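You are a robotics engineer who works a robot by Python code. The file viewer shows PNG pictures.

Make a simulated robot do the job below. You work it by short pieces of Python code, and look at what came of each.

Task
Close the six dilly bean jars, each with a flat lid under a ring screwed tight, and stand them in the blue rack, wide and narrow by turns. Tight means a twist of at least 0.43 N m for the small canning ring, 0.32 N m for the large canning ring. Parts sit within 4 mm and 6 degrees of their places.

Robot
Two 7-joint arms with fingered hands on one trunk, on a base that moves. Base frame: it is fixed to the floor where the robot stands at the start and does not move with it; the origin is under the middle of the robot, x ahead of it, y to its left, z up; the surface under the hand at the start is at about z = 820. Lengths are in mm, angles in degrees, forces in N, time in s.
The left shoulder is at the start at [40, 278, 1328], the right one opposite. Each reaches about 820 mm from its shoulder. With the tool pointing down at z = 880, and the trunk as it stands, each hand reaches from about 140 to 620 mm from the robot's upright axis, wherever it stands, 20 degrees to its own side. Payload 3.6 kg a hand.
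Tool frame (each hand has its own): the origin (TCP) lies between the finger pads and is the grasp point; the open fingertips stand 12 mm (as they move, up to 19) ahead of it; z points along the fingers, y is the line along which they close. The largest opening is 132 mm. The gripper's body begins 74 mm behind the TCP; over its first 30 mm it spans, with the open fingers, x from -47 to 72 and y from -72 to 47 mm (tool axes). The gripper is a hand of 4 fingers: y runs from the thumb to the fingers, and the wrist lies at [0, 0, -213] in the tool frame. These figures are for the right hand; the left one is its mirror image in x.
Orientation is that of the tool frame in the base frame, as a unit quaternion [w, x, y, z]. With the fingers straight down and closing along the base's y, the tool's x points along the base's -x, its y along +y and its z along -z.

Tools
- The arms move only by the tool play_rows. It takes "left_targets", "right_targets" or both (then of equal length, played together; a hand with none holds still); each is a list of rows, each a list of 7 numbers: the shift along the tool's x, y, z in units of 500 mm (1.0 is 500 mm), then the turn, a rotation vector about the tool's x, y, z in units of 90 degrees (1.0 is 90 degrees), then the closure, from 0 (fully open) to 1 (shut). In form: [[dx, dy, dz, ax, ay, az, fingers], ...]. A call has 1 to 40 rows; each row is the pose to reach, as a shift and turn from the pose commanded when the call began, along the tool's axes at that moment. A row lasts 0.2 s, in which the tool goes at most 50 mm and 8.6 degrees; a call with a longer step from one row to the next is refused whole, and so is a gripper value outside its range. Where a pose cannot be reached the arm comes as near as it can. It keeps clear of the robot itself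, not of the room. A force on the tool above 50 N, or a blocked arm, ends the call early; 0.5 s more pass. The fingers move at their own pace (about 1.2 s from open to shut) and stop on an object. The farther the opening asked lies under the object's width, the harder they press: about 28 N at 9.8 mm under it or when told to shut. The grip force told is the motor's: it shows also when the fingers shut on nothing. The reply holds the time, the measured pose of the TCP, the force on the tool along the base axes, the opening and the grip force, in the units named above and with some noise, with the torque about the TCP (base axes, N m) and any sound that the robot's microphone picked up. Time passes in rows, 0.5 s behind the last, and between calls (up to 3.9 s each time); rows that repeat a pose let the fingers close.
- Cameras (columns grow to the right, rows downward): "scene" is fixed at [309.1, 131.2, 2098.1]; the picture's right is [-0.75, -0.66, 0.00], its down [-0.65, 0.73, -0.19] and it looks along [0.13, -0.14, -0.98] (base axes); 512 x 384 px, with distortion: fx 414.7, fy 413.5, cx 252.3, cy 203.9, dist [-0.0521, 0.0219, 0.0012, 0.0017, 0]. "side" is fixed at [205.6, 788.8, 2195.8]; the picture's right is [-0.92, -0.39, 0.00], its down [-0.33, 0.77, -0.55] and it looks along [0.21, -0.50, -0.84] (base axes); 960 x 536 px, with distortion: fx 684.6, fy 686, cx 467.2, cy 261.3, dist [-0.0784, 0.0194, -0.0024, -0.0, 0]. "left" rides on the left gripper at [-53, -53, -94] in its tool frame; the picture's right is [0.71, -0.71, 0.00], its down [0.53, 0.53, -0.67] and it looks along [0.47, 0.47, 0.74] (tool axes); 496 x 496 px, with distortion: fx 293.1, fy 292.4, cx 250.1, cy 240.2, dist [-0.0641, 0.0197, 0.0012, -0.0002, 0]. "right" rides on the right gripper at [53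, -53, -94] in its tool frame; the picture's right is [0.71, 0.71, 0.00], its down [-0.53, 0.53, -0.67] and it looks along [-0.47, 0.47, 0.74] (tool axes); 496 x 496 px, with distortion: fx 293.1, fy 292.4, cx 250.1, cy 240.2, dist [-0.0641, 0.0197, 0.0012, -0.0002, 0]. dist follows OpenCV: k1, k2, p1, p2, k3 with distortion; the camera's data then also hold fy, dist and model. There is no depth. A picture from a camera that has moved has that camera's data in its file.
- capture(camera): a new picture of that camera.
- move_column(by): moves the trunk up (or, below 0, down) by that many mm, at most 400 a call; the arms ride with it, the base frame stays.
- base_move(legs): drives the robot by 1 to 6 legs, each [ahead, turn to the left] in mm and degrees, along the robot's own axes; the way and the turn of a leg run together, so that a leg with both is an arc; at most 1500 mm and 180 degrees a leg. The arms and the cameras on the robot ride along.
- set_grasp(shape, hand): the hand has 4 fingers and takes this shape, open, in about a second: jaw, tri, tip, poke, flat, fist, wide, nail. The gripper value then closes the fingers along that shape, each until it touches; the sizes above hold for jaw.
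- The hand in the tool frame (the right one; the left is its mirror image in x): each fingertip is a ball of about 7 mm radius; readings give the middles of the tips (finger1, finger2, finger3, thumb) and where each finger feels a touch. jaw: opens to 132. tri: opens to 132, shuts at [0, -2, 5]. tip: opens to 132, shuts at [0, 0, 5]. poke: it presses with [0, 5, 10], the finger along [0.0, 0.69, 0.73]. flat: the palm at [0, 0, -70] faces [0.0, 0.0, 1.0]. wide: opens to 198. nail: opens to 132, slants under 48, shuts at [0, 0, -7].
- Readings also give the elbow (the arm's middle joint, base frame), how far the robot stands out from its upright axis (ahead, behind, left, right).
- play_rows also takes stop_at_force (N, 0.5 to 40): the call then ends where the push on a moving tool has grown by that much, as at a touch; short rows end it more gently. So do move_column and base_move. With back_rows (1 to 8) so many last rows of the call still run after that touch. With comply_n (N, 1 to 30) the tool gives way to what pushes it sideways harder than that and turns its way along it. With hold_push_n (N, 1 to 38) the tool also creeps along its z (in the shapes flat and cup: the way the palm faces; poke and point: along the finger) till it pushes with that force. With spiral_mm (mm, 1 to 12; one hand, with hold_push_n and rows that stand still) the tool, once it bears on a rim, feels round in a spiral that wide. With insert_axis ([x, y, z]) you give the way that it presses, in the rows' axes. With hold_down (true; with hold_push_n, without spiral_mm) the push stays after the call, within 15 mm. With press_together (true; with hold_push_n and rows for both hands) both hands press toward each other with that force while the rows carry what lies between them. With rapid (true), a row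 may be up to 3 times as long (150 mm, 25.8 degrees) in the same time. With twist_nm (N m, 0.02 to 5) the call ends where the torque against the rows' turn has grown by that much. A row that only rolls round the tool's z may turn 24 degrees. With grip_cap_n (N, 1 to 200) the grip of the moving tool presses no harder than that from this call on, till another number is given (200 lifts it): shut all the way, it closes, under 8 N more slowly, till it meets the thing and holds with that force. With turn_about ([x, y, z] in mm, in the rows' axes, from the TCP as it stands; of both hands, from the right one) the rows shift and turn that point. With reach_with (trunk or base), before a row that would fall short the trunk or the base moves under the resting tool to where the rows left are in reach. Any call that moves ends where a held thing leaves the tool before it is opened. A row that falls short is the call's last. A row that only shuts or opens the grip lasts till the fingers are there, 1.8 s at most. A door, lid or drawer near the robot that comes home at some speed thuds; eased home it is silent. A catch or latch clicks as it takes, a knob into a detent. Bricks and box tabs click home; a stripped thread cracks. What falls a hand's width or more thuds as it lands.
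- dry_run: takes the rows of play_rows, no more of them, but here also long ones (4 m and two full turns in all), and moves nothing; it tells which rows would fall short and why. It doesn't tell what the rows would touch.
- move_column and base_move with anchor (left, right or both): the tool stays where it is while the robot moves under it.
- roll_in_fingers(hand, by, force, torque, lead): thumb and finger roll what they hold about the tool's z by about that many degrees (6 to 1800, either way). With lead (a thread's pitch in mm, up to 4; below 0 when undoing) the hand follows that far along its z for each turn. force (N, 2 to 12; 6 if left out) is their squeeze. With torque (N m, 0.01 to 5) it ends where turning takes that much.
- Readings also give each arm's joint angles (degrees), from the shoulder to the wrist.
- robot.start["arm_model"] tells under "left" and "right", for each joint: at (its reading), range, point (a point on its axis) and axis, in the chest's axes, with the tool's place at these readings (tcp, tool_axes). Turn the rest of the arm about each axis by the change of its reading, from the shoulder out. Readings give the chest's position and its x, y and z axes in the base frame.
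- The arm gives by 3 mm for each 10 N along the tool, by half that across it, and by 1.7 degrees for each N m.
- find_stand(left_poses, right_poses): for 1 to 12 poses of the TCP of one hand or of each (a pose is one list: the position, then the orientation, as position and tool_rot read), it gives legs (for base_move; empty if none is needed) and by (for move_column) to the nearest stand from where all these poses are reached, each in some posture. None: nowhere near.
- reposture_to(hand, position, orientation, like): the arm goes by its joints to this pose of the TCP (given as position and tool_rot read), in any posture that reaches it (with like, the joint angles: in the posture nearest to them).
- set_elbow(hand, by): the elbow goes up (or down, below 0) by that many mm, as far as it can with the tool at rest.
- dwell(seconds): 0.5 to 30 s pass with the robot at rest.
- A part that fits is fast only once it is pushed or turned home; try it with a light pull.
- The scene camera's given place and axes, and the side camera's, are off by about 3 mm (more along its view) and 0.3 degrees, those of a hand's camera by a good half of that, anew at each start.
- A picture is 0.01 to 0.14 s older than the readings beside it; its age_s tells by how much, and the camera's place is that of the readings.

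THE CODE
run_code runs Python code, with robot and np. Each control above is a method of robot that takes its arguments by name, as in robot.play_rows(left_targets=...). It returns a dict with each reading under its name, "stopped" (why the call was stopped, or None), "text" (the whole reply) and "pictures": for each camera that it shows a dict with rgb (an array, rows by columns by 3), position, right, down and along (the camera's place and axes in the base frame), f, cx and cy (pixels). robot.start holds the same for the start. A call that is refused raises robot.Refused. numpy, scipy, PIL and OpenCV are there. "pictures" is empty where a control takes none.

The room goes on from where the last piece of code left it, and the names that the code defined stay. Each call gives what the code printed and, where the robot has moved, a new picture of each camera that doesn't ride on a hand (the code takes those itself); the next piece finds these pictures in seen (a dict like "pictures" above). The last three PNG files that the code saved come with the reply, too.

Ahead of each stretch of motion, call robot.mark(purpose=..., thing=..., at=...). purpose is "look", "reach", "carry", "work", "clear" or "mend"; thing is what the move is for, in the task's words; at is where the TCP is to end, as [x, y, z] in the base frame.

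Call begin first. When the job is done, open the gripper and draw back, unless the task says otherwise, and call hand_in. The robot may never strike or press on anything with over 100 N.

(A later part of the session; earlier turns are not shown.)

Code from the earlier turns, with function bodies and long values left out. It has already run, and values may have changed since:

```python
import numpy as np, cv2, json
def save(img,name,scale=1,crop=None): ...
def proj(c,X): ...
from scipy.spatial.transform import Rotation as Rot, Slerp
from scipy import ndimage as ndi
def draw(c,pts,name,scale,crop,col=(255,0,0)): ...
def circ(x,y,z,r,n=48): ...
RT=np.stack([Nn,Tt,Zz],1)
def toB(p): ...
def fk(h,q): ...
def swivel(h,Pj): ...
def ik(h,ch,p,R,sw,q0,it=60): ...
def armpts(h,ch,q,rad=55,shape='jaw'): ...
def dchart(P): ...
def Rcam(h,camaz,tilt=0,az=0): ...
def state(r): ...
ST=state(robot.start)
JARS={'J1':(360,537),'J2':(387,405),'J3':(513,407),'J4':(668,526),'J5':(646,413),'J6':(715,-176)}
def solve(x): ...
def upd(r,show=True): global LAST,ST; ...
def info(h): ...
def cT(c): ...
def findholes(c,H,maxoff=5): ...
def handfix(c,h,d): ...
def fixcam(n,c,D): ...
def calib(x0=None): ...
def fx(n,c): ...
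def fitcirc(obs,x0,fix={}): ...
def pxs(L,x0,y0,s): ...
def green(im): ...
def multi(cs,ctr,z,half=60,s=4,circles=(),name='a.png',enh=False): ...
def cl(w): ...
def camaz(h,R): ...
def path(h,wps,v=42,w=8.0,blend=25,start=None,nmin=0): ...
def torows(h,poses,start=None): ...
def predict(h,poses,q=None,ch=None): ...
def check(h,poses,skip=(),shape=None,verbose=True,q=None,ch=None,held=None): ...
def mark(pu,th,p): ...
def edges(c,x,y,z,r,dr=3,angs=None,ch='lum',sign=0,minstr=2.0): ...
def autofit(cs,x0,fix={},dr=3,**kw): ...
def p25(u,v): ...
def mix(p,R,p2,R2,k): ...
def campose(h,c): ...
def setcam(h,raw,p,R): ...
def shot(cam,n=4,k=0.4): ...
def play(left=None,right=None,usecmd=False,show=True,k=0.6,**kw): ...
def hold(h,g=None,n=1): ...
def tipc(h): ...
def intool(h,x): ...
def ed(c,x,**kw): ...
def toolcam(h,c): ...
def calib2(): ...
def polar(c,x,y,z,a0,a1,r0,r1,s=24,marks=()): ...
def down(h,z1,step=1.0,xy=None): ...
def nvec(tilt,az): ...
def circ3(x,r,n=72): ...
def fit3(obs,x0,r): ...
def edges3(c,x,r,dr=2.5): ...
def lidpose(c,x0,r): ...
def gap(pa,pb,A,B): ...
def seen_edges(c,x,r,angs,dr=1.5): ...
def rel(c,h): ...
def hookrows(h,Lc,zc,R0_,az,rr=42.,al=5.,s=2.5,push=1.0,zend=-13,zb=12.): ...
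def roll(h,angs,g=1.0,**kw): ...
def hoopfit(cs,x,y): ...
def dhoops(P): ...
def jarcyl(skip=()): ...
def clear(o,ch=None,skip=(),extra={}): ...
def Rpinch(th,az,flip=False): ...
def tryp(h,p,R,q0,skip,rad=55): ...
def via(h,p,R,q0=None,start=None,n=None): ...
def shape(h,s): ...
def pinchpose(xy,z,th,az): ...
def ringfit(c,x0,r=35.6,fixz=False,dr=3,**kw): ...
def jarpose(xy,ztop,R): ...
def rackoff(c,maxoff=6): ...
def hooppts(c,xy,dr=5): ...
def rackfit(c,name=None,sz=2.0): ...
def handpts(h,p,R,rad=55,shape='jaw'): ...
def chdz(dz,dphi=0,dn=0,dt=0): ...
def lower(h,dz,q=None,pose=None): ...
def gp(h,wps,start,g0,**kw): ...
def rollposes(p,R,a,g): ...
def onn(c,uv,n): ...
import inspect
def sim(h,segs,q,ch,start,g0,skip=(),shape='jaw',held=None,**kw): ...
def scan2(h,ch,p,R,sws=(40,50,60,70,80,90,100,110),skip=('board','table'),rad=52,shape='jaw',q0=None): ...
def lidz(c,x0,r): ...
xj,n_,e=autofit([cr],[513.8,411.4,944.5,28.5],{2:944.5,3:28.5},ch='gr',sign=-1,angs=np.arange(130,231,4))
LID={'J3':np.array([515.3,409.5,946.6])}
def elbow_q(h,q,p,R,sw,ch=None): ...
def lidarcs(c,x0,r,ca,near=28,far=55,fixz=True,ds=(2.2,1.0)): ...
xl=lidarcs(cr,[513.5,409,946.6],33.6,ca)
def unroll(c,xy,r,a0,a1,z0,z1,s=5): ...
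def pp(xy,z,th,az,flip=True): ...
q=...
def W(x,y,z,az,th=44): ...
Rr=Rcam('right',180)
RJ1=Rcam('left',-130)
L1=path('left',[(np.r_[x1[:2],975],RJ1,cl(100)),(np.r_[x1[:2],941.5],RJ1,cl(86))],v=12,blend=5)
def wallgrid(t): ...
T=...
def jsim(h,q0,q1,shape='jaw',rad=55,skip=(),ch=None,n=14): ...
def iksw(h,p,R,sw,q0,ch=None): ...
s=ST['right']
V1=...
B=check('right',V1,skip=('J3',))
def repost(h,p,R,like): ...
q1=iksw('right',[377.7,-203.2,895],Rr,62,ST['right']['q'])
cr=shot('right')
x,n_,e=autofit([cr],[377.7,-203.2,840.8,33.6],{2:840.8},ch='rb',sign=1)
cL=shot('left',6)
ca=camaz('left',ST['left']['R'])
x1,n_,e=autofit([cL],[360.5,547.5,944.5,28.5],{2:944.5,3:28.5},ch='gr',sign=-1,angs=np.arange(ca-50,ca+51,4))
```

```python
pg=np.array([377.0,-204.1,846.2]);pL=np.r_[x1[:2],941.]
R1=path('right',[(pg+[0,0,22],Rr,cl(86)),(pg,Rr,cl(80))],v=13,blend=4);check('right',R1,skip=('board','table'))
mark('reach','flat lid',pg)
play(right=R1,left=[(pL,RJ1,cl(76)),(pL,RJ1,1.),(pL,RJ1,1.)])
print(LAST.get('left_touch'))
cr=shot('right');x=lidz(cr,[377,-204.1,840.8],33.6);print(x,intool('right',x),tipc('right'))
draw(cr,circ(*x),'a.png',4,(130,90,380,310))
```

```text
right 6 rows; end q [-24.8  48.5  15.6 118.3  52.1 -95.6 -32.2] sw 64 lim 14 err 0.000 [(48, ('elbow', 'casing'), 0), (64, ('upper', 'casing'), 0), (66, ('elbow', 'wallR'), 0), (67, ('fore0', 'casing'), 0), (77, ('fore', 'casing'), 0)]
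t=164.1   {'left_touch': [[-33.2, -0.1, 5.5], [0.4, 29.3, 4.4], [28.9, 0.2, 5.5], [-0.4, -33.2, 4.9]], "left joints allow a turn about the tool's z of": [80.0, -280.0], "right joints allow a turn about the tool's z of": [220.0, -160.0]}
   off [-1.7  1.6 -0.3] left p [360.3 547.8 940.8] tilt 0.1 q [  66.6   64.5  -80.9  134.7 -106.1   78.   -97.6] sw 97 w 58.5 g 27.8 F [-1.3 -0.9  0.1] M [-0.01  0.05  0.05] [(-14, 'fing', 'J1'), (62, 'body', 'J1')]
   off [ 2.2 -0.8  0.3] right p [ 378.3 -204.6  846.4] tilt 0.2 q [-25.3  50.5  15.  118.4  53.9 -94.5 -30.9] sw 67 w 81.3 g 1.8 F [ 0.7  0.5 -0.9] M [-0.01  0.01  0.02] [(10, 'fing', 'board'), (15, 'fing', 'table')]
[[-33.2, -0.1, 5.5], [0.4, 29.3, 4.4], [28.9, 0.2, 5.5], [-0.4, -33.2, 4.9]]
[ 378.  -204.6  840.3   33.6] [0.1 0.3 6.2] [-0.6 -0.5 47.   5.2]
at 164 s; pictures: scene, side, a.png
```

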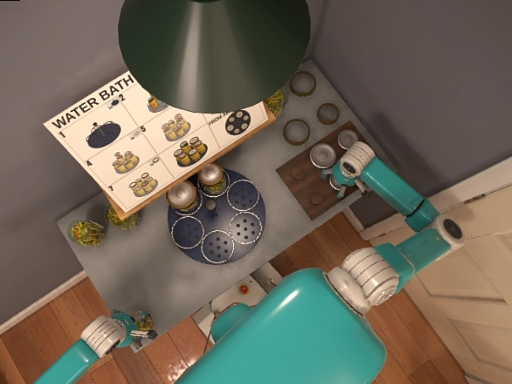

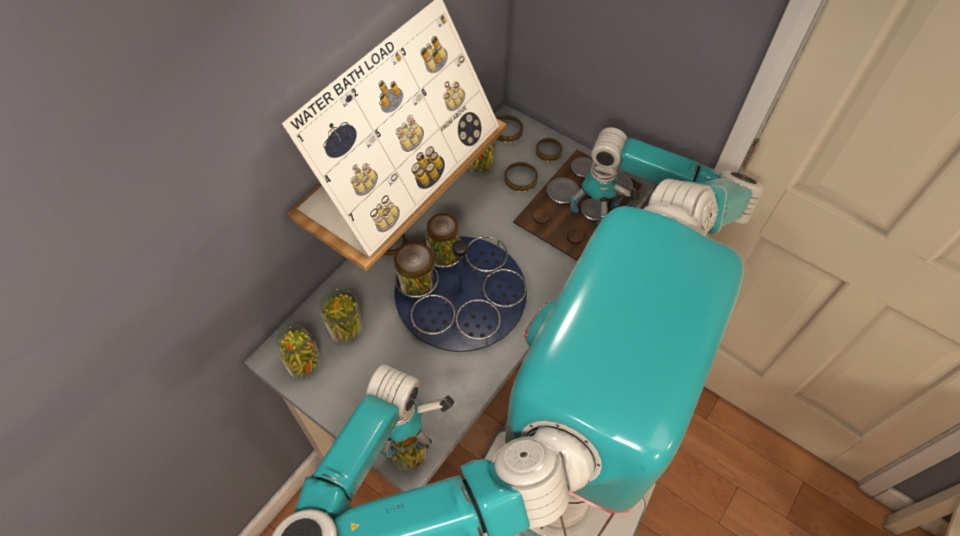

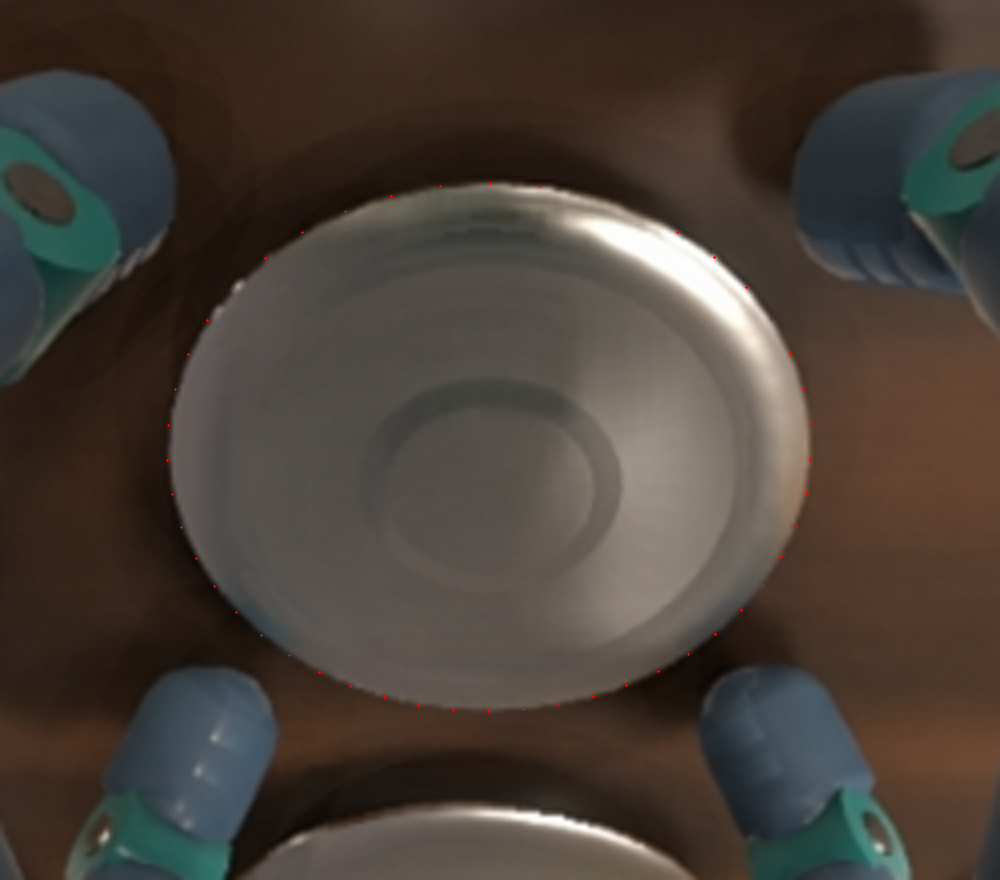

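```python
pg=ST['right']['p']-[0,0,1.1]
play(right=[(pg,Rr,cl(70)),(pg,Rr,1.),(pg,Rr,1.)],grip_cap_n=5)
cL=shot('left',6);ca=camaz('left',ST['left']['R'])
x1,n_,e=autofit([cL],[360.5,547.5,944.5,28.5],{2:944.5,3:28.5},ch='gr',sign=-1,angs=np.arange(ca-30,ca+31,3));print(x1,n_,e,ST['left']['p'],intool('left',x1),LAST.get('left_touch'))
draw(cL,circ(*x1),'b.png',2,(0,0,496,496))
W2=np.array([470.,420.])
p=ST['right']['p']
RA=path('right',[(p+[0,0,40],Rr,None),([425,-60,925],Rcam('right',188),None),([428,40,955],Rcam('right',196),None)],blend=18)
B=check('right',RA,skip=('board','table'))
RB,B2=sim('right',[([408,180,985],Rcam('right',210),None),([430,330,993],Rcam('right',220),None),([*W2,993],Rcam('right',225),None)],B[-1][0],ST['ch'],RA[-1][:2],cl(62),blend=18)
print(np.array([np.r_[x,swivel('right',fk('right',x)[2])] for x,_ in B+B2]).round()[::2])
```

```text
t=165.6   {'left_mean force': [-0.94, 0.57, 0.0], 'left_touch': [[-32.8, 0.1, 4.8], [-0.6, 30.2, 5.1], [30.1, 0.2, 4.5], [0.4, -33.0, 4.9]], 'right_mean force': [0.59, 0.36, 2.19], 'right_touch': [[33.2, -1.1, 7.1], [0.0, 32.6, 6.0], [-32.9, -0.8, 7.7], [-1.0, -34.9, 7.0]], "right joints allow a turn about the tool's z of": [220.0, -160.0]}
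   off [1.1 0.6 1. ] right p [ 378.5 -204.6  846. ] tilt 0.0 q [-25.6  50.3  14.9 118.8  53.3 -94.1 -30.7] sw 67 w 63.5 g 5.2 F [0.9 0.  1.8] M [ 0.02 -0.    0.06] [(9, 'fing', 'board'), (14, 'fing', 'table')]
[361.8 547.3 944.5  28.5] [19] 0.1 [360.5 547.5 940.3] [-0.3  1.3 -4.2] [[-32.8, 0.1, 4.8], [-0.6, 30.2, 5.1], [30.1, 0.2, 4.5], [0.4, -33.0, 4.9]]
right 9 rows; end q [  23.1   52.1  -26.2  136.    65.2 -113.4   10.4] sw 59 lim 2 err 0.000 [(43, ('elbow', 'casing'), 1), (59, ('upper', 'casing'), 1), (62, ('elbow', 'wallR'), 1), (63, ('fore0', 'casing'), 1), (78, ('fore', 'casing'), 0)]
right 11 rows; end q [  75.4    1.1  -58.7   75.1   66.8 -101.7   -0.3] sw 65 lim 2 err 0.000 [(24, ('fing', 'knob'), 3), (38, ('fing', 'post'), 3), (52, ('elbow', 'shelf'), 6), (57, ('body', 'knob'), 2), (57, ('fore0', 'shelf'), 8)]
[[ -25.   51.   17.  120.   55.  -96.  -30.   66.]
 [ -17.   53.   12.  128.   57. -104.  -21.   62.]
 [  -3.   51.    0.  132.   57. -112.  -11.   56.]
 [  13.   55.  -17.  135.   63. -112.    4.   60.]
 [  23.   52.  -26.  136.   65. -113.   10.   59.]
 [  35.   48.  -38.  136.   68. -113.   18.   61.]
 [  50.   38.  -51.  131.   71. -112.   25.   63.]
 [  59.   25.  -55.  118.   70. -111.   22.   62.]
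 [  66.   13.  -58.  101.   68. -108.   14.   63.]
 [  74.    3.  -59.   80.   67. -103.    3.   65.]]
at 166 s; pictures: scene, side, b.png
```

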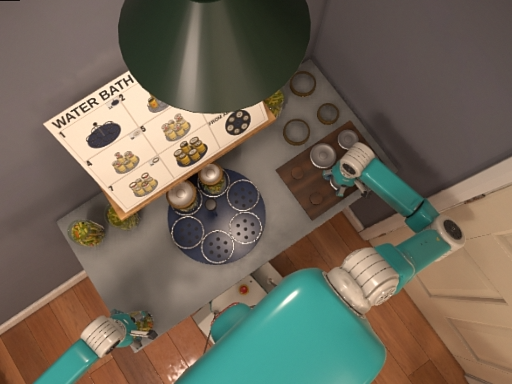

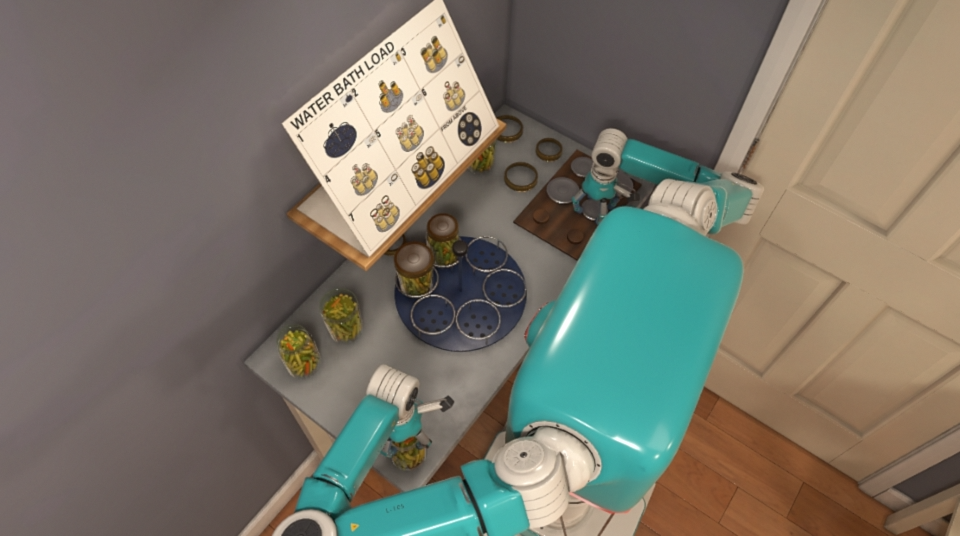

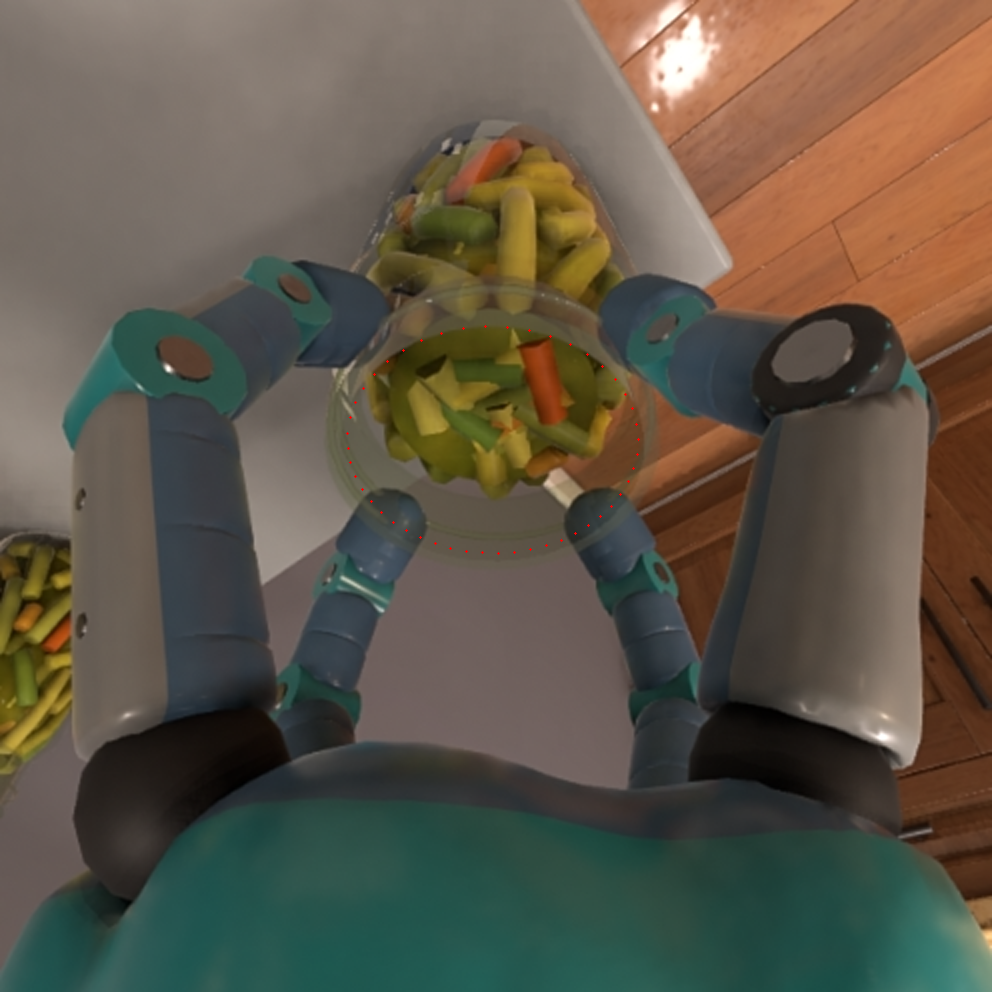

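```python
pg=ST['right']['p']-[0,0,2.0]
mark('mend','flat lid',pg)
play(right=[(ST['right']['p'],Rr,cl(73)),(pg,Rr,cl(73)),(pg,Rr,cl(73)),(pg,Rr,1.),(pg,Rr,1.)],grip_cap_n=5)
cr=shot('right');x=lidz(cr,[378,-204.6,840.8],33.6);print(x,intool('right',x),tipc('right'))
```

```text
t=167.9   {'left_mean force': [-0.7, 0.39, -0.1], 'left_touch': [[-33.0, -0.3, 5.5], [-0.6, 29.7, 5.1], [30.2, 0.2, 5.0], [-0.6, -32.4, 5.2]], 'right_mean force': [0.06, -0.06, 0.07], 'right_touch': [[32.8, -1.8, 4.5], [0.8, 33.4, 5.1], [-33.5, 2.0, 5.4], [-1.2, -32.8, 5.0]], "right joints allow a turn about the tool's z of": [220.0, -160.0]}
   off [-0.5 -0.1  0.6] right p [ 378.2 -204.6  844.4] tilt 0.0 q [-25.6  50.2  14.7 118.4  53.1 -93.8 -31. ] sw 67 w 62.3 g 5.0 F [-0.4 -0.3  0. ] M [0.02 0.01 0.  ] [(7, 'fing', 'board'), (12, 'fing', 'table')]
[ 378.4 -204.2  840.6   33.6] [0.3 0.4 3.2] [ 0.4  0.7 37.5  5.2]
at 168 s; pictures: scene, side
```

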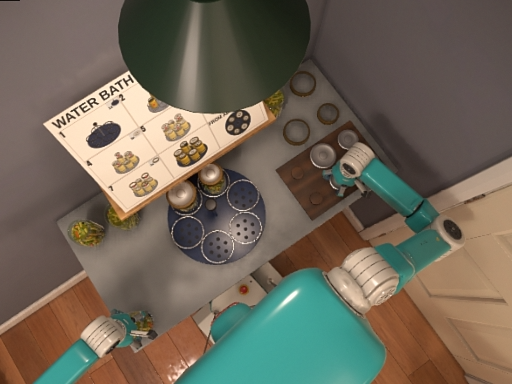

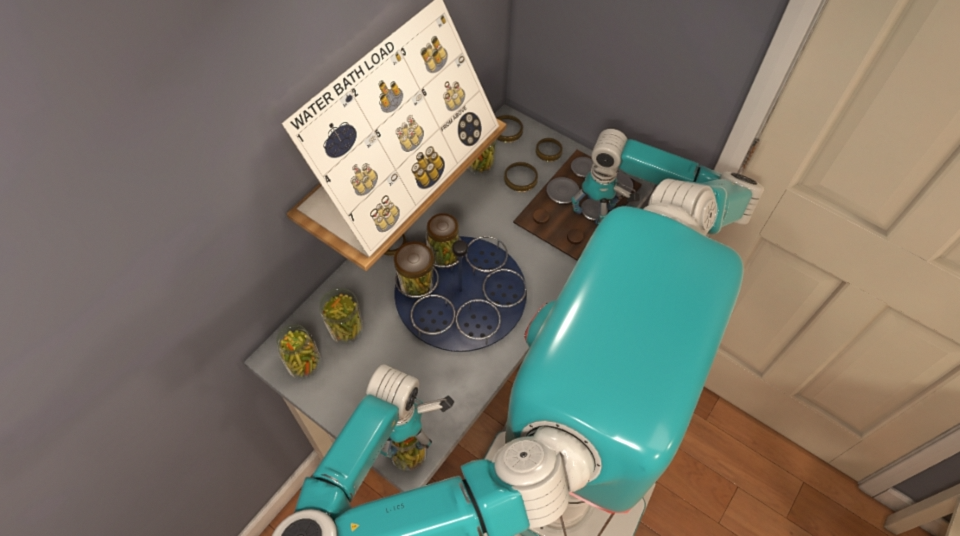

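```python
p=ST['right']['p'];pL=ST['left']['p']
RA=path('right',[(p+[0,0,40],Rr,None),([428,-60,920],Rcam('right',188),None),([430,45,950],Rcam('right',196),None)],blend=18,v=30)
B=check('right',RA,skip=('board','table'))
LA=path('left',[(pL+[0,0,20],RJ1,1.),(np.r_[W2,pL[2]+20],RJ1,1.),(np.r_[W2,pL[2]+5],RJ1,1.)],v=19,blend=8)
A=check('left',[(a,b,cl(60)) for a,b,c in LA],skip=('J1',),held=(40,-119,4));print(gap(None,None,A,B))
mark('carry','dilly bean jar',np.r_[W2,pL[2]])
play(left=LA,right=RA)
play(left=down('left',pL[2]-4,1.3),stop_at_force=6)
```

```text
right 12 rows; end q [  23.3   50.8  -27.2  135.1   63.8 -113.6   10.2] sw 58 lim 1 err 0.000 [(43, ('elbow', 'casing'), 2), (60, ('upper', 'casing'), 2), (63, ('elbow', 'wallR'), 2), (64, ('fore0', 'casing'), 2), (77, ('fing', 'hoops'), 10)]
left 12 rows; end q [  76.1   35.7  -79.5  104.5 -100.    81.9  -99.3] sw 91 lim 9 err 0.000 [(60, ('held', 'hoops'), 11), (63, ('wrist', 'shelf'), 11), (71, ('body', 'shelf'), 11), (78, ('wrist', 'chart'), 11), (81, ('fing', 'J5'), 11)]
246
t=170.8   {'left_touch': [[-33.1, -0.1, 4.7], [-0.5, 30.3, 5.0], [30.3, -0.4, 4.7], [-0.6, -32.2, 4.8]], 'right_touch': [[34.0, -1.4, 4.5], [0.4, 35.2, 4.7], [-32.6, 0.7, 4.8], [-0.4, -32.4, 4.7]], "left joints allow a turn about the tool's z of": [70.0, -280.0], "right joints allow a turn about the tool's z of": [160.0, -190.0]}
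   off [1.5 1.2 0.3] left p [470.9 420.7 945.6] tilt 0.2 q [ 76.2  36.3 -79.1 105.  -99.6  81.7 -99.6] sw 91 w 58.4 g 27.8 F [ 0.3  0.4 -6.7] M [0.08 0.03 0.  ] [(63, 'wrist', 'shelf'), (70, 'body', 'shelf')]
   off [-1.3  2.5 -1.9] right p [429.2  46.5 948.9] tilt 0.2 q [  32.2   61.2  -39.5  136.1   69.9 -101.6   16.8] sw 72 w 62.0 g 5.0 F [ 0.7 -0.1 -0.4] M [-0.01  0.05  0.02] [(74, 'fing', 'hoops'), (78, 'fing', 'knob')]
t=172.8   {'left_touch': [[-33.0, -0.3, 4.8], [-0.4, 30.7, 5.2], [30.3, 0.5, 5.4], [0.5, -32.8, 4.8]], 'right_touch': [[32.8, -1.5, 5.0], [1.3, 34.5, 4.7], [-33.6, 0.9, 5.0], [-0.8, -32.4, 4.6]], "left joints allow a turn about the tool's z of": [70.0, -280.0]}
   off [ 0.8 -1.2  2.8] left p [471.4 420.  938.2] tilt 0.4 q [  75.7   35.9  -79.6  104.4 -100.4   81.2  -99.8] sw 91 w 58.4 g 28.0 F [-0.2 -1.9 -1.9] M [0.02 0.04 0.  ] [(60, 'wrist', 'shelf'), (70, 'body', 'shelf')]
at 173 s; pictures: scene, side
```

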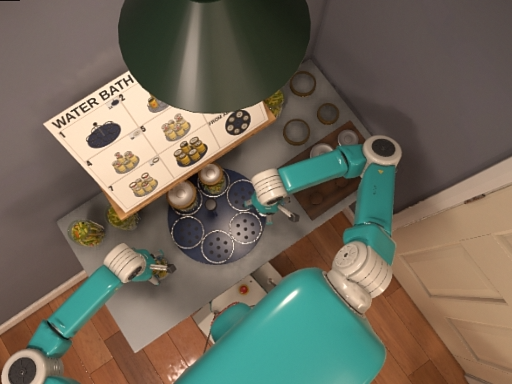

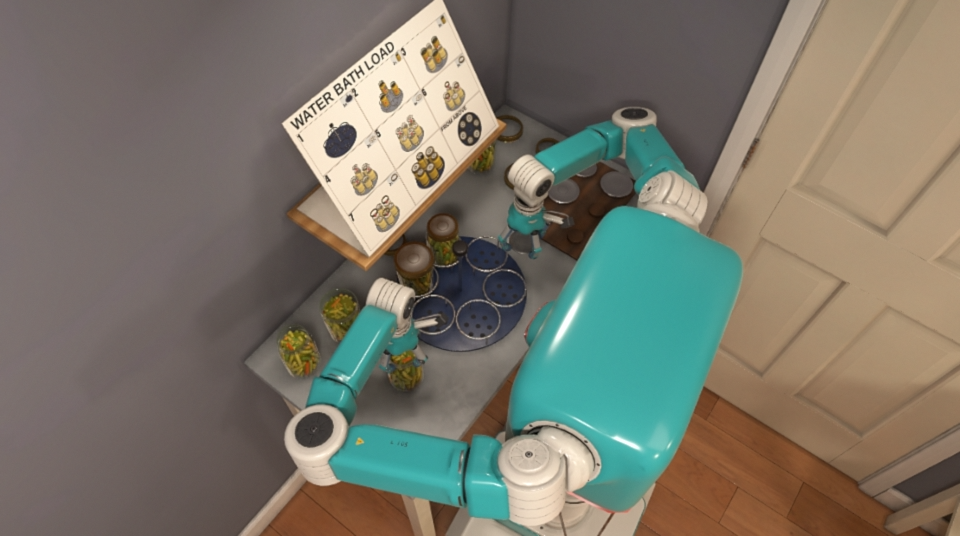

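```python
pL=ST['left']['p'];cL=shot('left',6);ca=camaz('left',ST['left']['R'])
x1,n_,e=autofit([cL],[*pL[:2],944.5,28.5],{2:944.5,3:28.5},ch='gr',sign=-1,angs=np.arange(ca-30,ca+31,3));print(x1)
JARS['J1']=tuple((x1[:2]+pL[:2])/2)
RJ4=Rcam('left',-150)
LB=[(pL+[0,0,.5],RJ1,cl(70)),(pL+[0,0,1],RJ1,cl(86))]
LB+=gp('left',[(pL+[0,0,50],RJ1,None),([570,500,1003],Rcam('left',-140),None),([662,530,1000],RJ4,cl(100))],LB[-1][:2],cl(86),blend=14)
A=check('left',LB,skip=('J1',))
RB=path('right',[([406,180,983],Rcam('right',210),None),([425,325,993],Rcam('right',220),None),([*JARS['J1'],993],Rcam('right',225),None)],blend=18,v=30)
B=check('right',[(a,b,cl(62)) for a,b,c in RB]);print(gap(None,None,A,B))
```

```text
[472.6 418.7 944.5  28.5]
left 10 rows; end q [  84.    28.4  -75.2   48.6  -89.9   85.6 -167. ] sw 92 lim 5 err 0.000 [(38, ('fing', 'J4'), 8), (49, ('body', 'shelf'), 4), (49, ('fing', 'J5'), 8), (54, ('fing', 'wallB'), 9), (60, ('wrist', 'shelf'), 0)]
right 15 rows; end q [  75.3    0.7  -58.1   74.7   66.3 -102.1   -0.6] sw 64 lim 2 err 0.000 [(23, ('fing', 'knob'), 5), (31, ('fing', 'J1'), 11), (36, ('fing', 'post'), 5), (51, ('elbow', 'shelf'), 9), (55, ('body', 'knob'), 3)]
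75
at 173 s; pictures: none, as the robot has not moved
```

```python
RJ4=Rcam('left',-105)
LB=LB[:2]+gp('left',[(pL+[0,0,50],RJ1,None),([570,500,1003],Rcam('left',-118),None),([662,530,1000],RJ4,cl(100))],LB[1][:2],cl(86),blend=14)
A=check('left',LB,skip=('J1',));print(gap(None,None,A,B))
mark('carry','flat lid',[*JARS['J1'],950])
play(left=LB,right=RB)
def seelid_jar(rim,rl,rin,zt,xy):
    global cr,xl,xj
    cr=shot('right',8);ca=camaz('right',ST['right']['R'])
    xl=lidz(cr,ST['right']['p']+[0,0,-zt],rl);print('lid',xl,intool('right',xl))
    xj,n_,e=autofit([cr],[*xy,rim,rin],{2:rim,3:rin},ch='gr',sign=-1,angs=np.arange(ca-48,ca+49,4));print('jar',xj,n_,e)
    draw(cr,np.vstack([circ(*xl),circ(*xj)]),'a.png',3.5,(110,50,400,330))
    save(polar(cr,xj[0],xj[1],rim,ca-90,ca+90,rin-6,rin+14),'b.png')
seelid_jar(944.5,33.6,28.5,3.2,JARS['J1'])
```

```text
left 10 rows; end q [  83.7   28.3  -74.6   48.6  -90.5   85.9 -122. ] sw 91 lim 29 err 0.000 [(37, ('cam', 'shelf'), 6), (38, ('fing', 'J4'), 8), (48, ('body', 'shelf'), 4), (48, ('fing', 'J5'), 7), (60, ('fing', 'wallB'), 9)]
96
t=176.6   {'right_touch': [[33.1, -0.7, 5.4], [1.3, 33.8, 4.8], [-33.4, 1.3, 5.4], [-1.1, -32.3, 5.1]], "left joints allow a turn about the tool's z of": [50.0, -290.0], "right joints allow a turn about the tool's z of": [180.0, -170.0]}
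   off [-0.6  2.9  0.7] left p [ 661.6  531.7 1000.4] tilt 0.1 q [  83.9   28.8  -74.5   49.6  -90.6   86.1 -121.5] sw 91 w 97.8 g 0.1 F [-0.4  0.3 -0.3] M [ 0.01  0.   -0.01] [(41, 'fing', 'J4'), (52, 'cam', 'shelf')]
   off [ 2.1 -1.8 -0.6] right p [473.3 418.2 992.6] tilt 0.1 q [ 81.7   5.  -66.8  75.9  76.4 -94.6   2.4] sw 77 w 61.7 g 5.4 F [-0.5  0.7 -0.7] M [ 0.   -0.02  0.03] [(32, 'fing', 'J1'), (58, 'body', 'shelf')]
lid [473.2 418.9 988.5  33.6] [-0.   1.2  4.3]
jar [470.5 419.6 944.5  28.5] [24] 0.45
at 177 s; pictures: scene, side, a.png, b.png
```

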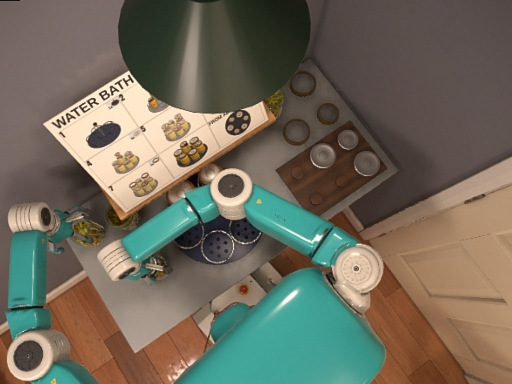

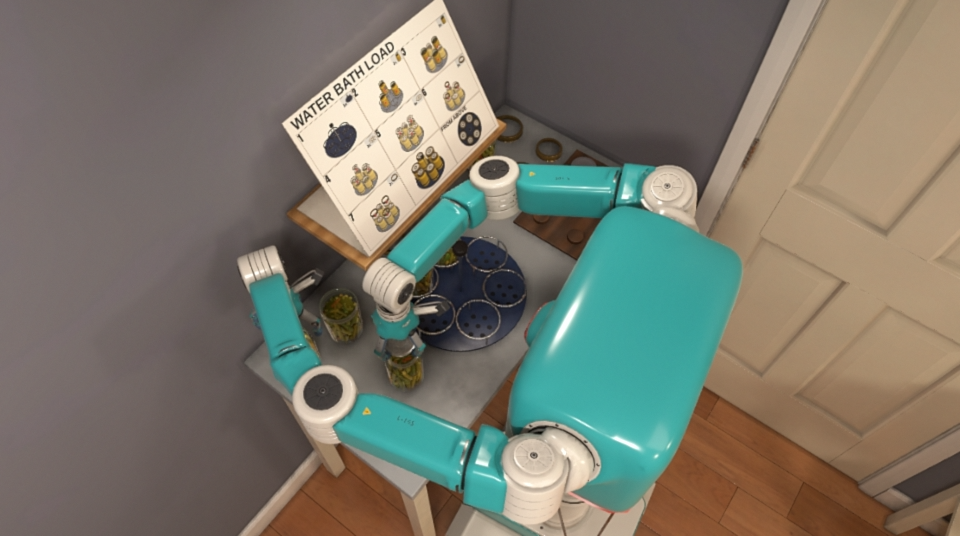

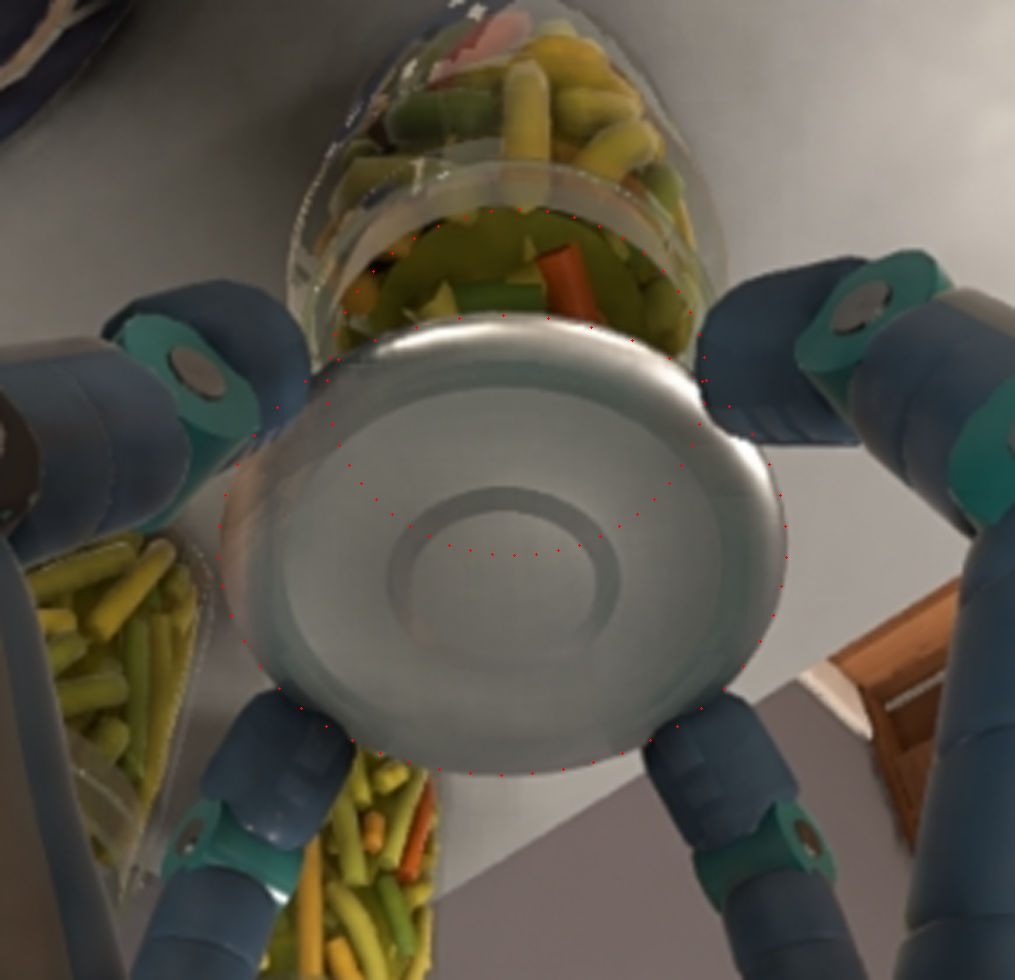

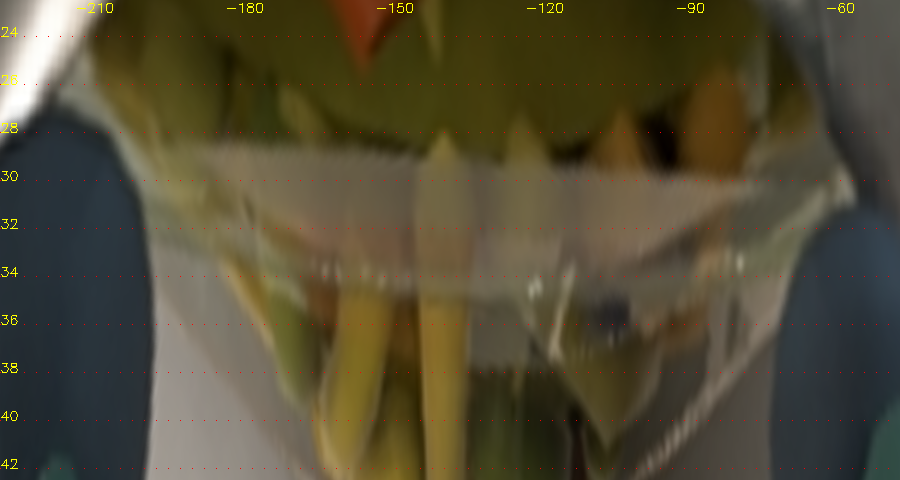

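```python
def rimfit(c,xy,rim,rin,ca,half=46):
    img=c['rgb'][...,2].astype(float);x=np.array([*xy,rim,rin])
    for dr in(2.5,1.3):
        E=[]
        for an in np.radians(np.arange(ca-half,ca+half+1,3)):
            rr=np.arange(rin-dr-1,rin+dr+1,.05);uv=proj(c,np.stack([x[0]+rr*np.cos(an),x[1]+rr*np.sin(an),np.full(len(rr),rim)],1))
            g=ndi.gaussian_filter1d(ndi.map_coordinates(img,[uv[:,1],uv[:,0]],order=1),6,order=1);i=20+np.argmax(g[20:-20])
            if g[i]*20>6: E.append(uv[i])
        x,e=fitcirc([(c,np.array(E))],x,{2:rim,3:rin})
    print('rim',x,len(E),'med %.2f'%np.median(abs(e)));return x
ca=camaz('right',ST['right']['R'])
xj=rimfit(cr,xj[:2],944.5,28.5,ca)
save(polar(cr,xj[0],xj[1],944.5,ca-90,ca+90,22,42),'b.png')
def seelid_jar(rim,rl,rin,zt,xy):
    global cr,xl,xj
    cr=shot('right',8);ca=camaz('right',ST['right']['R'])
    xl=lidz(cr,ST['right']['p']+[0,0,-zt],rl);print('lid',xl,intool('right',xl))
    xj=rimfit(cr,xy,rim,rin,ca)
    draw(cr,np.vstack([circ(*xl),circ(*xj)]),'a.png',3.5,(110,50,400,330))
    save(polar(cr,xj[0],xj[1],rim,ca-90,ca+90,rin-6,rin+14),'b.png')
```

```text
rim [470.7 418.5 944.5  28.5] 31 med 0.20
at 177 s; pictures: b.png
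```

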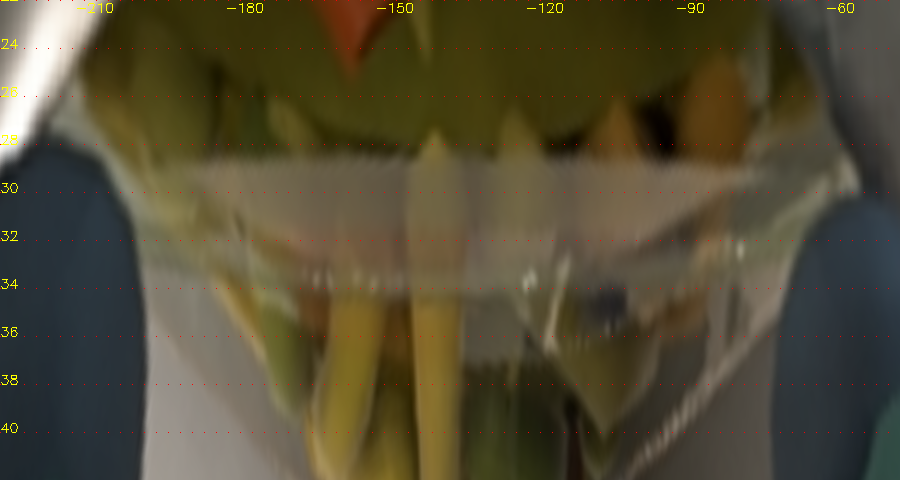

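```python
s=ST['right'];p=s['p'];Rw=Rcam('right',225);xy=p[:2]+xj[:2]-xl[:2]+[.2,.2]
play(right=path('right',[(np.r_[xy,975],Rw,None),(np.r_[xy,955.5],Rw,None)],v=14,blend=4))
cr=shot('right',8);xl2=lidz(cr,ST['right']['p']+[0,0,-4.3],33.6);print(xl2,intool('right',xl2),xl2[:2]-xj[:2])
save(polar(cr,xl2[0],xl2[1],944.5,ca-60,ca+60,26,42,s=30),'b.png')
```

```text
t=178.0   {'right_touch': [[33.4, -1.4, 5.4], [1.2, 34.0, 5.3], [-32.6, 1.1, 5.4], [-1.1, -32.4, 4.9]], "right joints allow a turn about the tool's z of": [180.0, -170.0]}
   off [-0.4 -0.8 -1.1] right p [470.6 417.1 954.8] tilt 0.1 q [ 78.2   3.9 -69.7  74.9  73.4 -91.4   1.6] sw 77 w 61.7 g 5.2 F [ 0.2 -0.1 -0.4] M [-0.    0.01  0.02] [(-7, 'fing', 'J1'), (53, 'fore0', 'shelf')]
[470.7 418.6 949.7  33.6] [-0.2  1.6  4.7] [-0.  0.]
at 178 s; pictures: scene, side, b.png
```

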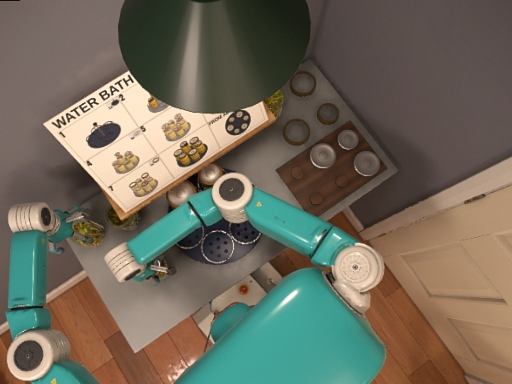

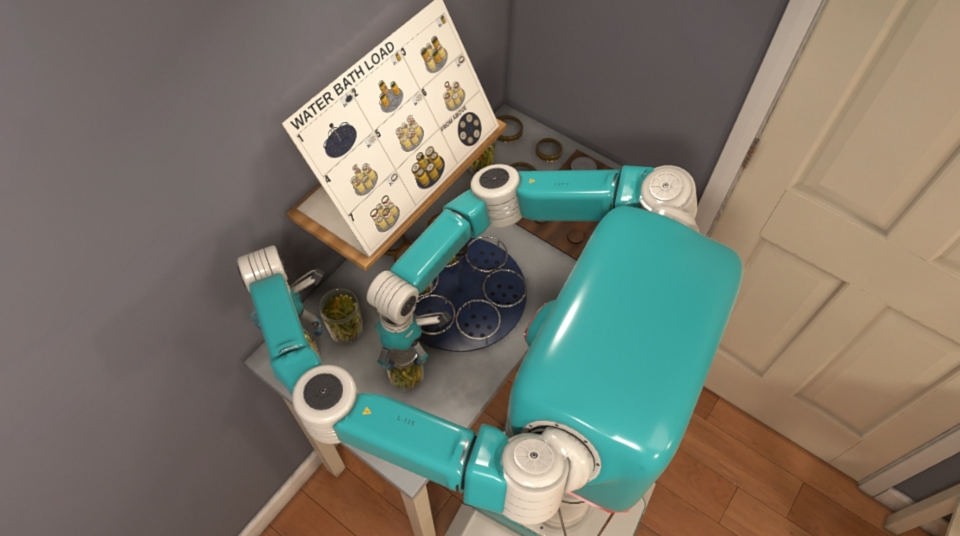

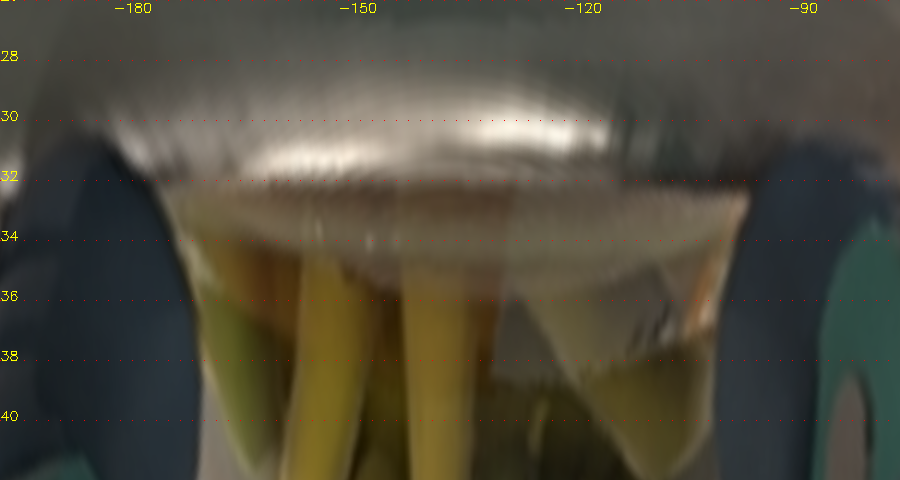

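```python
p=ST['right']['p']-[0,0,2.2]
mark('clear','flat lid',p+[0,0,25])
play(right=[(p+[0,0,1],Rw,1.),(p,Rw,1.),(p,Rw,1.),(p,Rw,cl(66)),(p,Rw,cl(72)),(p,Rw,cl(80)),(p+[0,0,8],Rw,cl(84)),(p+[0,0,24],Rw,cl(84))])
cr=shot('right',8);xl3=lidz(cr,[*xj[:2],946.6],33.6);print(xl3)
E=edges3(cr,np.r_[xl3[:3],.01,0],33.6,1.0);print(fit3([(cr,E)],np.r_[xl3[:3],.01,0],33.6))
draw(cr,circ(*xl3),'a.png',4,(130,60,380,310))
LID['J1']=xl3[:3].copy();JARS['J1']=tuple(xj[:2])
s=ST['right'];g=cl(92)
T1=path('right',[(s['p']+[-12,-20,14],Rw,g),([425,325,990],Rcam('right',232),None),([406,180,983],Rcam('right',240),None),([440,20,950],Rcam('right',248),None),([500,-150,915],Rcam('right',260),None),([586,-305,890],Rcam('right',270),None)],blend=20)
B=check('right',T1)
print(np.array([np.r_[x,swivel('right',fk('right',x)[2])] for x,_ in B]).round()[::2])
for cz in(180,225,270,0,90):
    q=iksw('right',[586,-310,835.3],Rcam('right',cz),85,B[-1][0]) if cz>100 else iksw('right',[586,-310,835.3],Rcam('right',cz),85,q)
    print(cz,[(round(a),b,c) for a,b,c in clear(armpts('right',ST['ch'],q,52),ST['ch'],skip=('table','rS586'),extra=jarcyl())[:4]])
```

```text
t=181.2   {"right joints allow a turn about the tool's z of": [180.0, -170.0]}
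   off [0.4 1.6 1. ] right p [470.7 418.  976.8] tilt 0.2 q [ 80.3   3.9 -67.8  74.7  75.2 -93.8   1.6] sw 77 w 83.2 g 0.0 F [-0.3 -0.3 -0.2] M [ 0.01  0.01 -0.02] [(16, 'fing', 'J1'), (58, 'fore0', 'shelf')]
[469.8 418.  947.   33.6]
(array([ 469.9,  418. ,  946.4,   -1.2, -284.3]), np.float64(1.685809726681858))
right 21 rows; end q [  41.5   81.7  -63.7   65.    98.7  -66.5 -136.5] sw 110 lim 8 err 0.000 [(-15, ('cam', 'wallR'), 20), (18, ('fing', 'knob'), 7), (21, ('fing', 'J1'), 0), (30, ('fing', 'post'), 7), (36, ('fing', 'wallR'), 20)]
[[  79.    7.  -68.   81.   75.  -95.    4.   76.]
 [  75.   18.  -67.  103.   76.  -98.    8.   76.]
 [  70.   31.  -67.  119.   77.  -98.    6.   77.]
 [  64.   45.  -66.  132.   77.  -96.   -1.   80.]
 [  57.   61.  -64.  136.   76.  -90.  -16.   86.]
 [  50.   77.  -63.  135.   76.  -81.  -35.   94.]
 [  44.   87.  -63.  128.   79.  -72.  -56.  103.]
 [  41.   93.  -64.  117.   84.  -65.  -78.  110.]
 [  39.   92.  -64.  101.   90.  -62. -101.  113.]
 [  40.   87.  -64.   80.   96.  -64. -123.  112.]
 [  41.   82.  -64.   65.   99.  -66. -136.  110.]]
180 [(20, 'fing', 'board'), (32, 'fing', 'wallR'), (34, 'body', 'wallR'), (40, 'wrist', 'wallR')]
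225 [(4, 'cam', 'wallR'), (5, 'fing', 'board'), (16, 'fing', 'wallR'), (18, 'fing', 'rL589')]
270 [(-20, 'cam', 'wallR'), (20, 'fing', 'board'), (32, 'fing', 'wallR'), (35, 'body', 'wallR')]
0 [(20, 'fing', 'board'), (32, 'fing', 'wallR'), (34, 'body', 'wallR'), (40, 'wrist', 'wallR')]
90 [(20, 'fing', 'board'), (32, 'fing', 'wallR'), (35, 'body', 'wallR'), (40, 'wrist', 'wallR')]
at 181 s; pictures: scene, side, a.png
```

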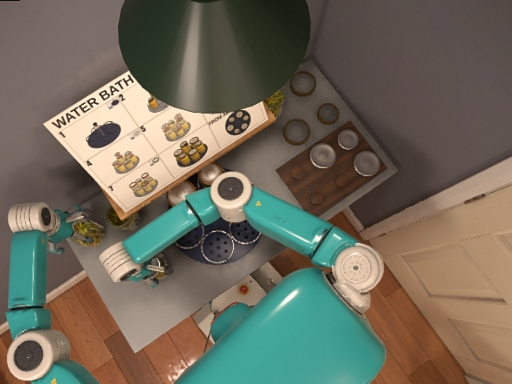

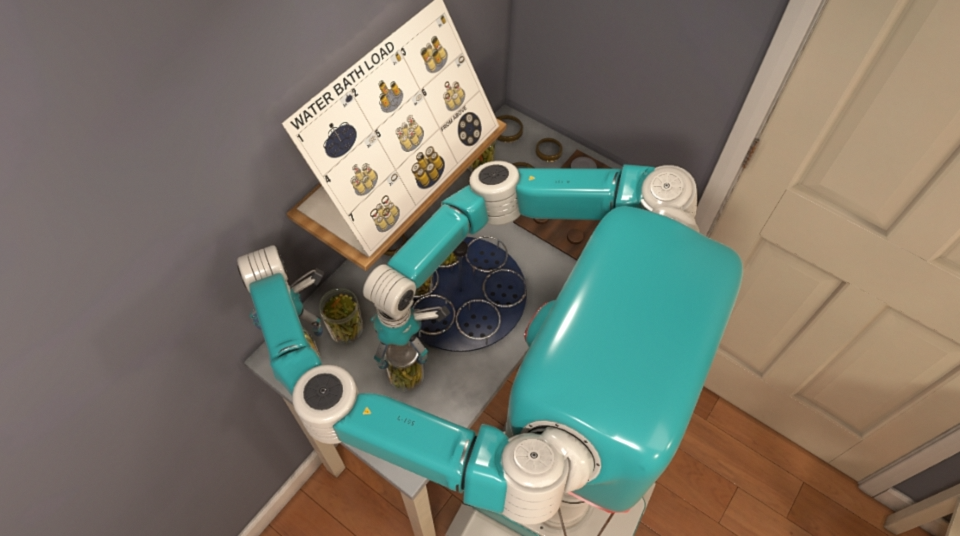

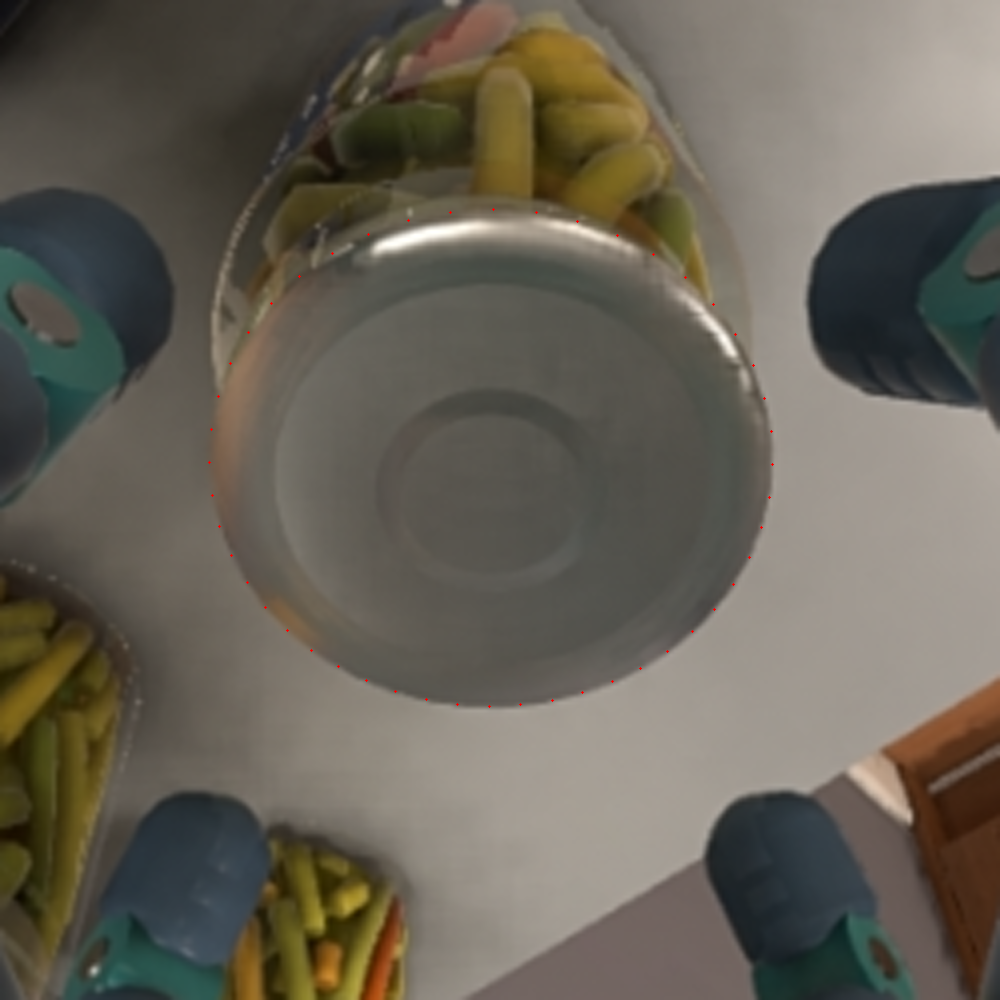

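```python
Rr=Rcam('right',180)
T1=path('right',[(s['p']+[-12,-20,14],Rw,g),([422,325,990],Rcam('right',218),None),([402,180,983],Rcam('right',208),None),([445,20,950],Rcam('right',198),None),([520,-150,915],Rcam('right',188),None),([585,-308,885],Rr,None)],blend=20)
B=check('right',T1)
print(np.array([np.r_[x,swivel('right',fk('right',x)[2])] for x,_ in B]).round()[::3])
mark('reach','small canning ring',[586,-310,835])
play(right=T1)
cr=shot('right',6);x,n_,e=autofit([cr],[586,-310,838,28.4],{2:838,3:28.4},ch='rb',sign=1,dr=4);print(x,n_,e)
draw(cr,np.vstack([circ(*x),circ(x[0],x[1],822,35)]),'a.png',2,(0,0,496,496))
```

```text
right 21 rows; end q [ 36.6  79.9 -55.4  63.8  94.6 -68.9 -46.9] sw 105 lim 8 err 0.000 [(21, ('fing', 'J1'), 0), (23, ('fing', 'knob'), 6), (32, ('wrist', 'shelf'), 13), (33, ('fing', 'wallR'), 20), (36, ('body', 'wallR'), 20)]
[[  79.    7.  -67.   81.   75.  -95.    5.   76.]
 [  71.   23.  -66.  112.   76. -100.   26.   75.]
 [  61.   44.  -63.  132.   76.  -99.   32.   77.]
 [  50.   67.  -58.  136.   75.  -90.   19.   86.]
 [  40.   84.  -55.  126.   78.  -76.    1.   98.]
 [  35.   89.  -55.  106.   85.  -68.  -17.  106.]
 [  35.   85.  -56.   79.   93.  -67.  -38.  107.]]
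t=185.9   {"right joints allow a turn about the tool's z of": [220.0, -120.0]}
   off [-4.7  2.4 -1.1] right p [ 580.3 -305.6  883.9] tilt 0.2 q [ 37.   80.6 -57.3  64.6  95.8 -67.9 -46.7] sw 107 w 89.7 g 0.0 F [-0.6 -0.6 -0.5] M [ 0.01 -0.02  0.01] [(34, 'fing', 'wallR'), (35, 'fing', 'rS586')]
[ 580.4 -309.6  838.    28.4] [47] 0.7
at 186 s; pictures: scene, side, a.png
```

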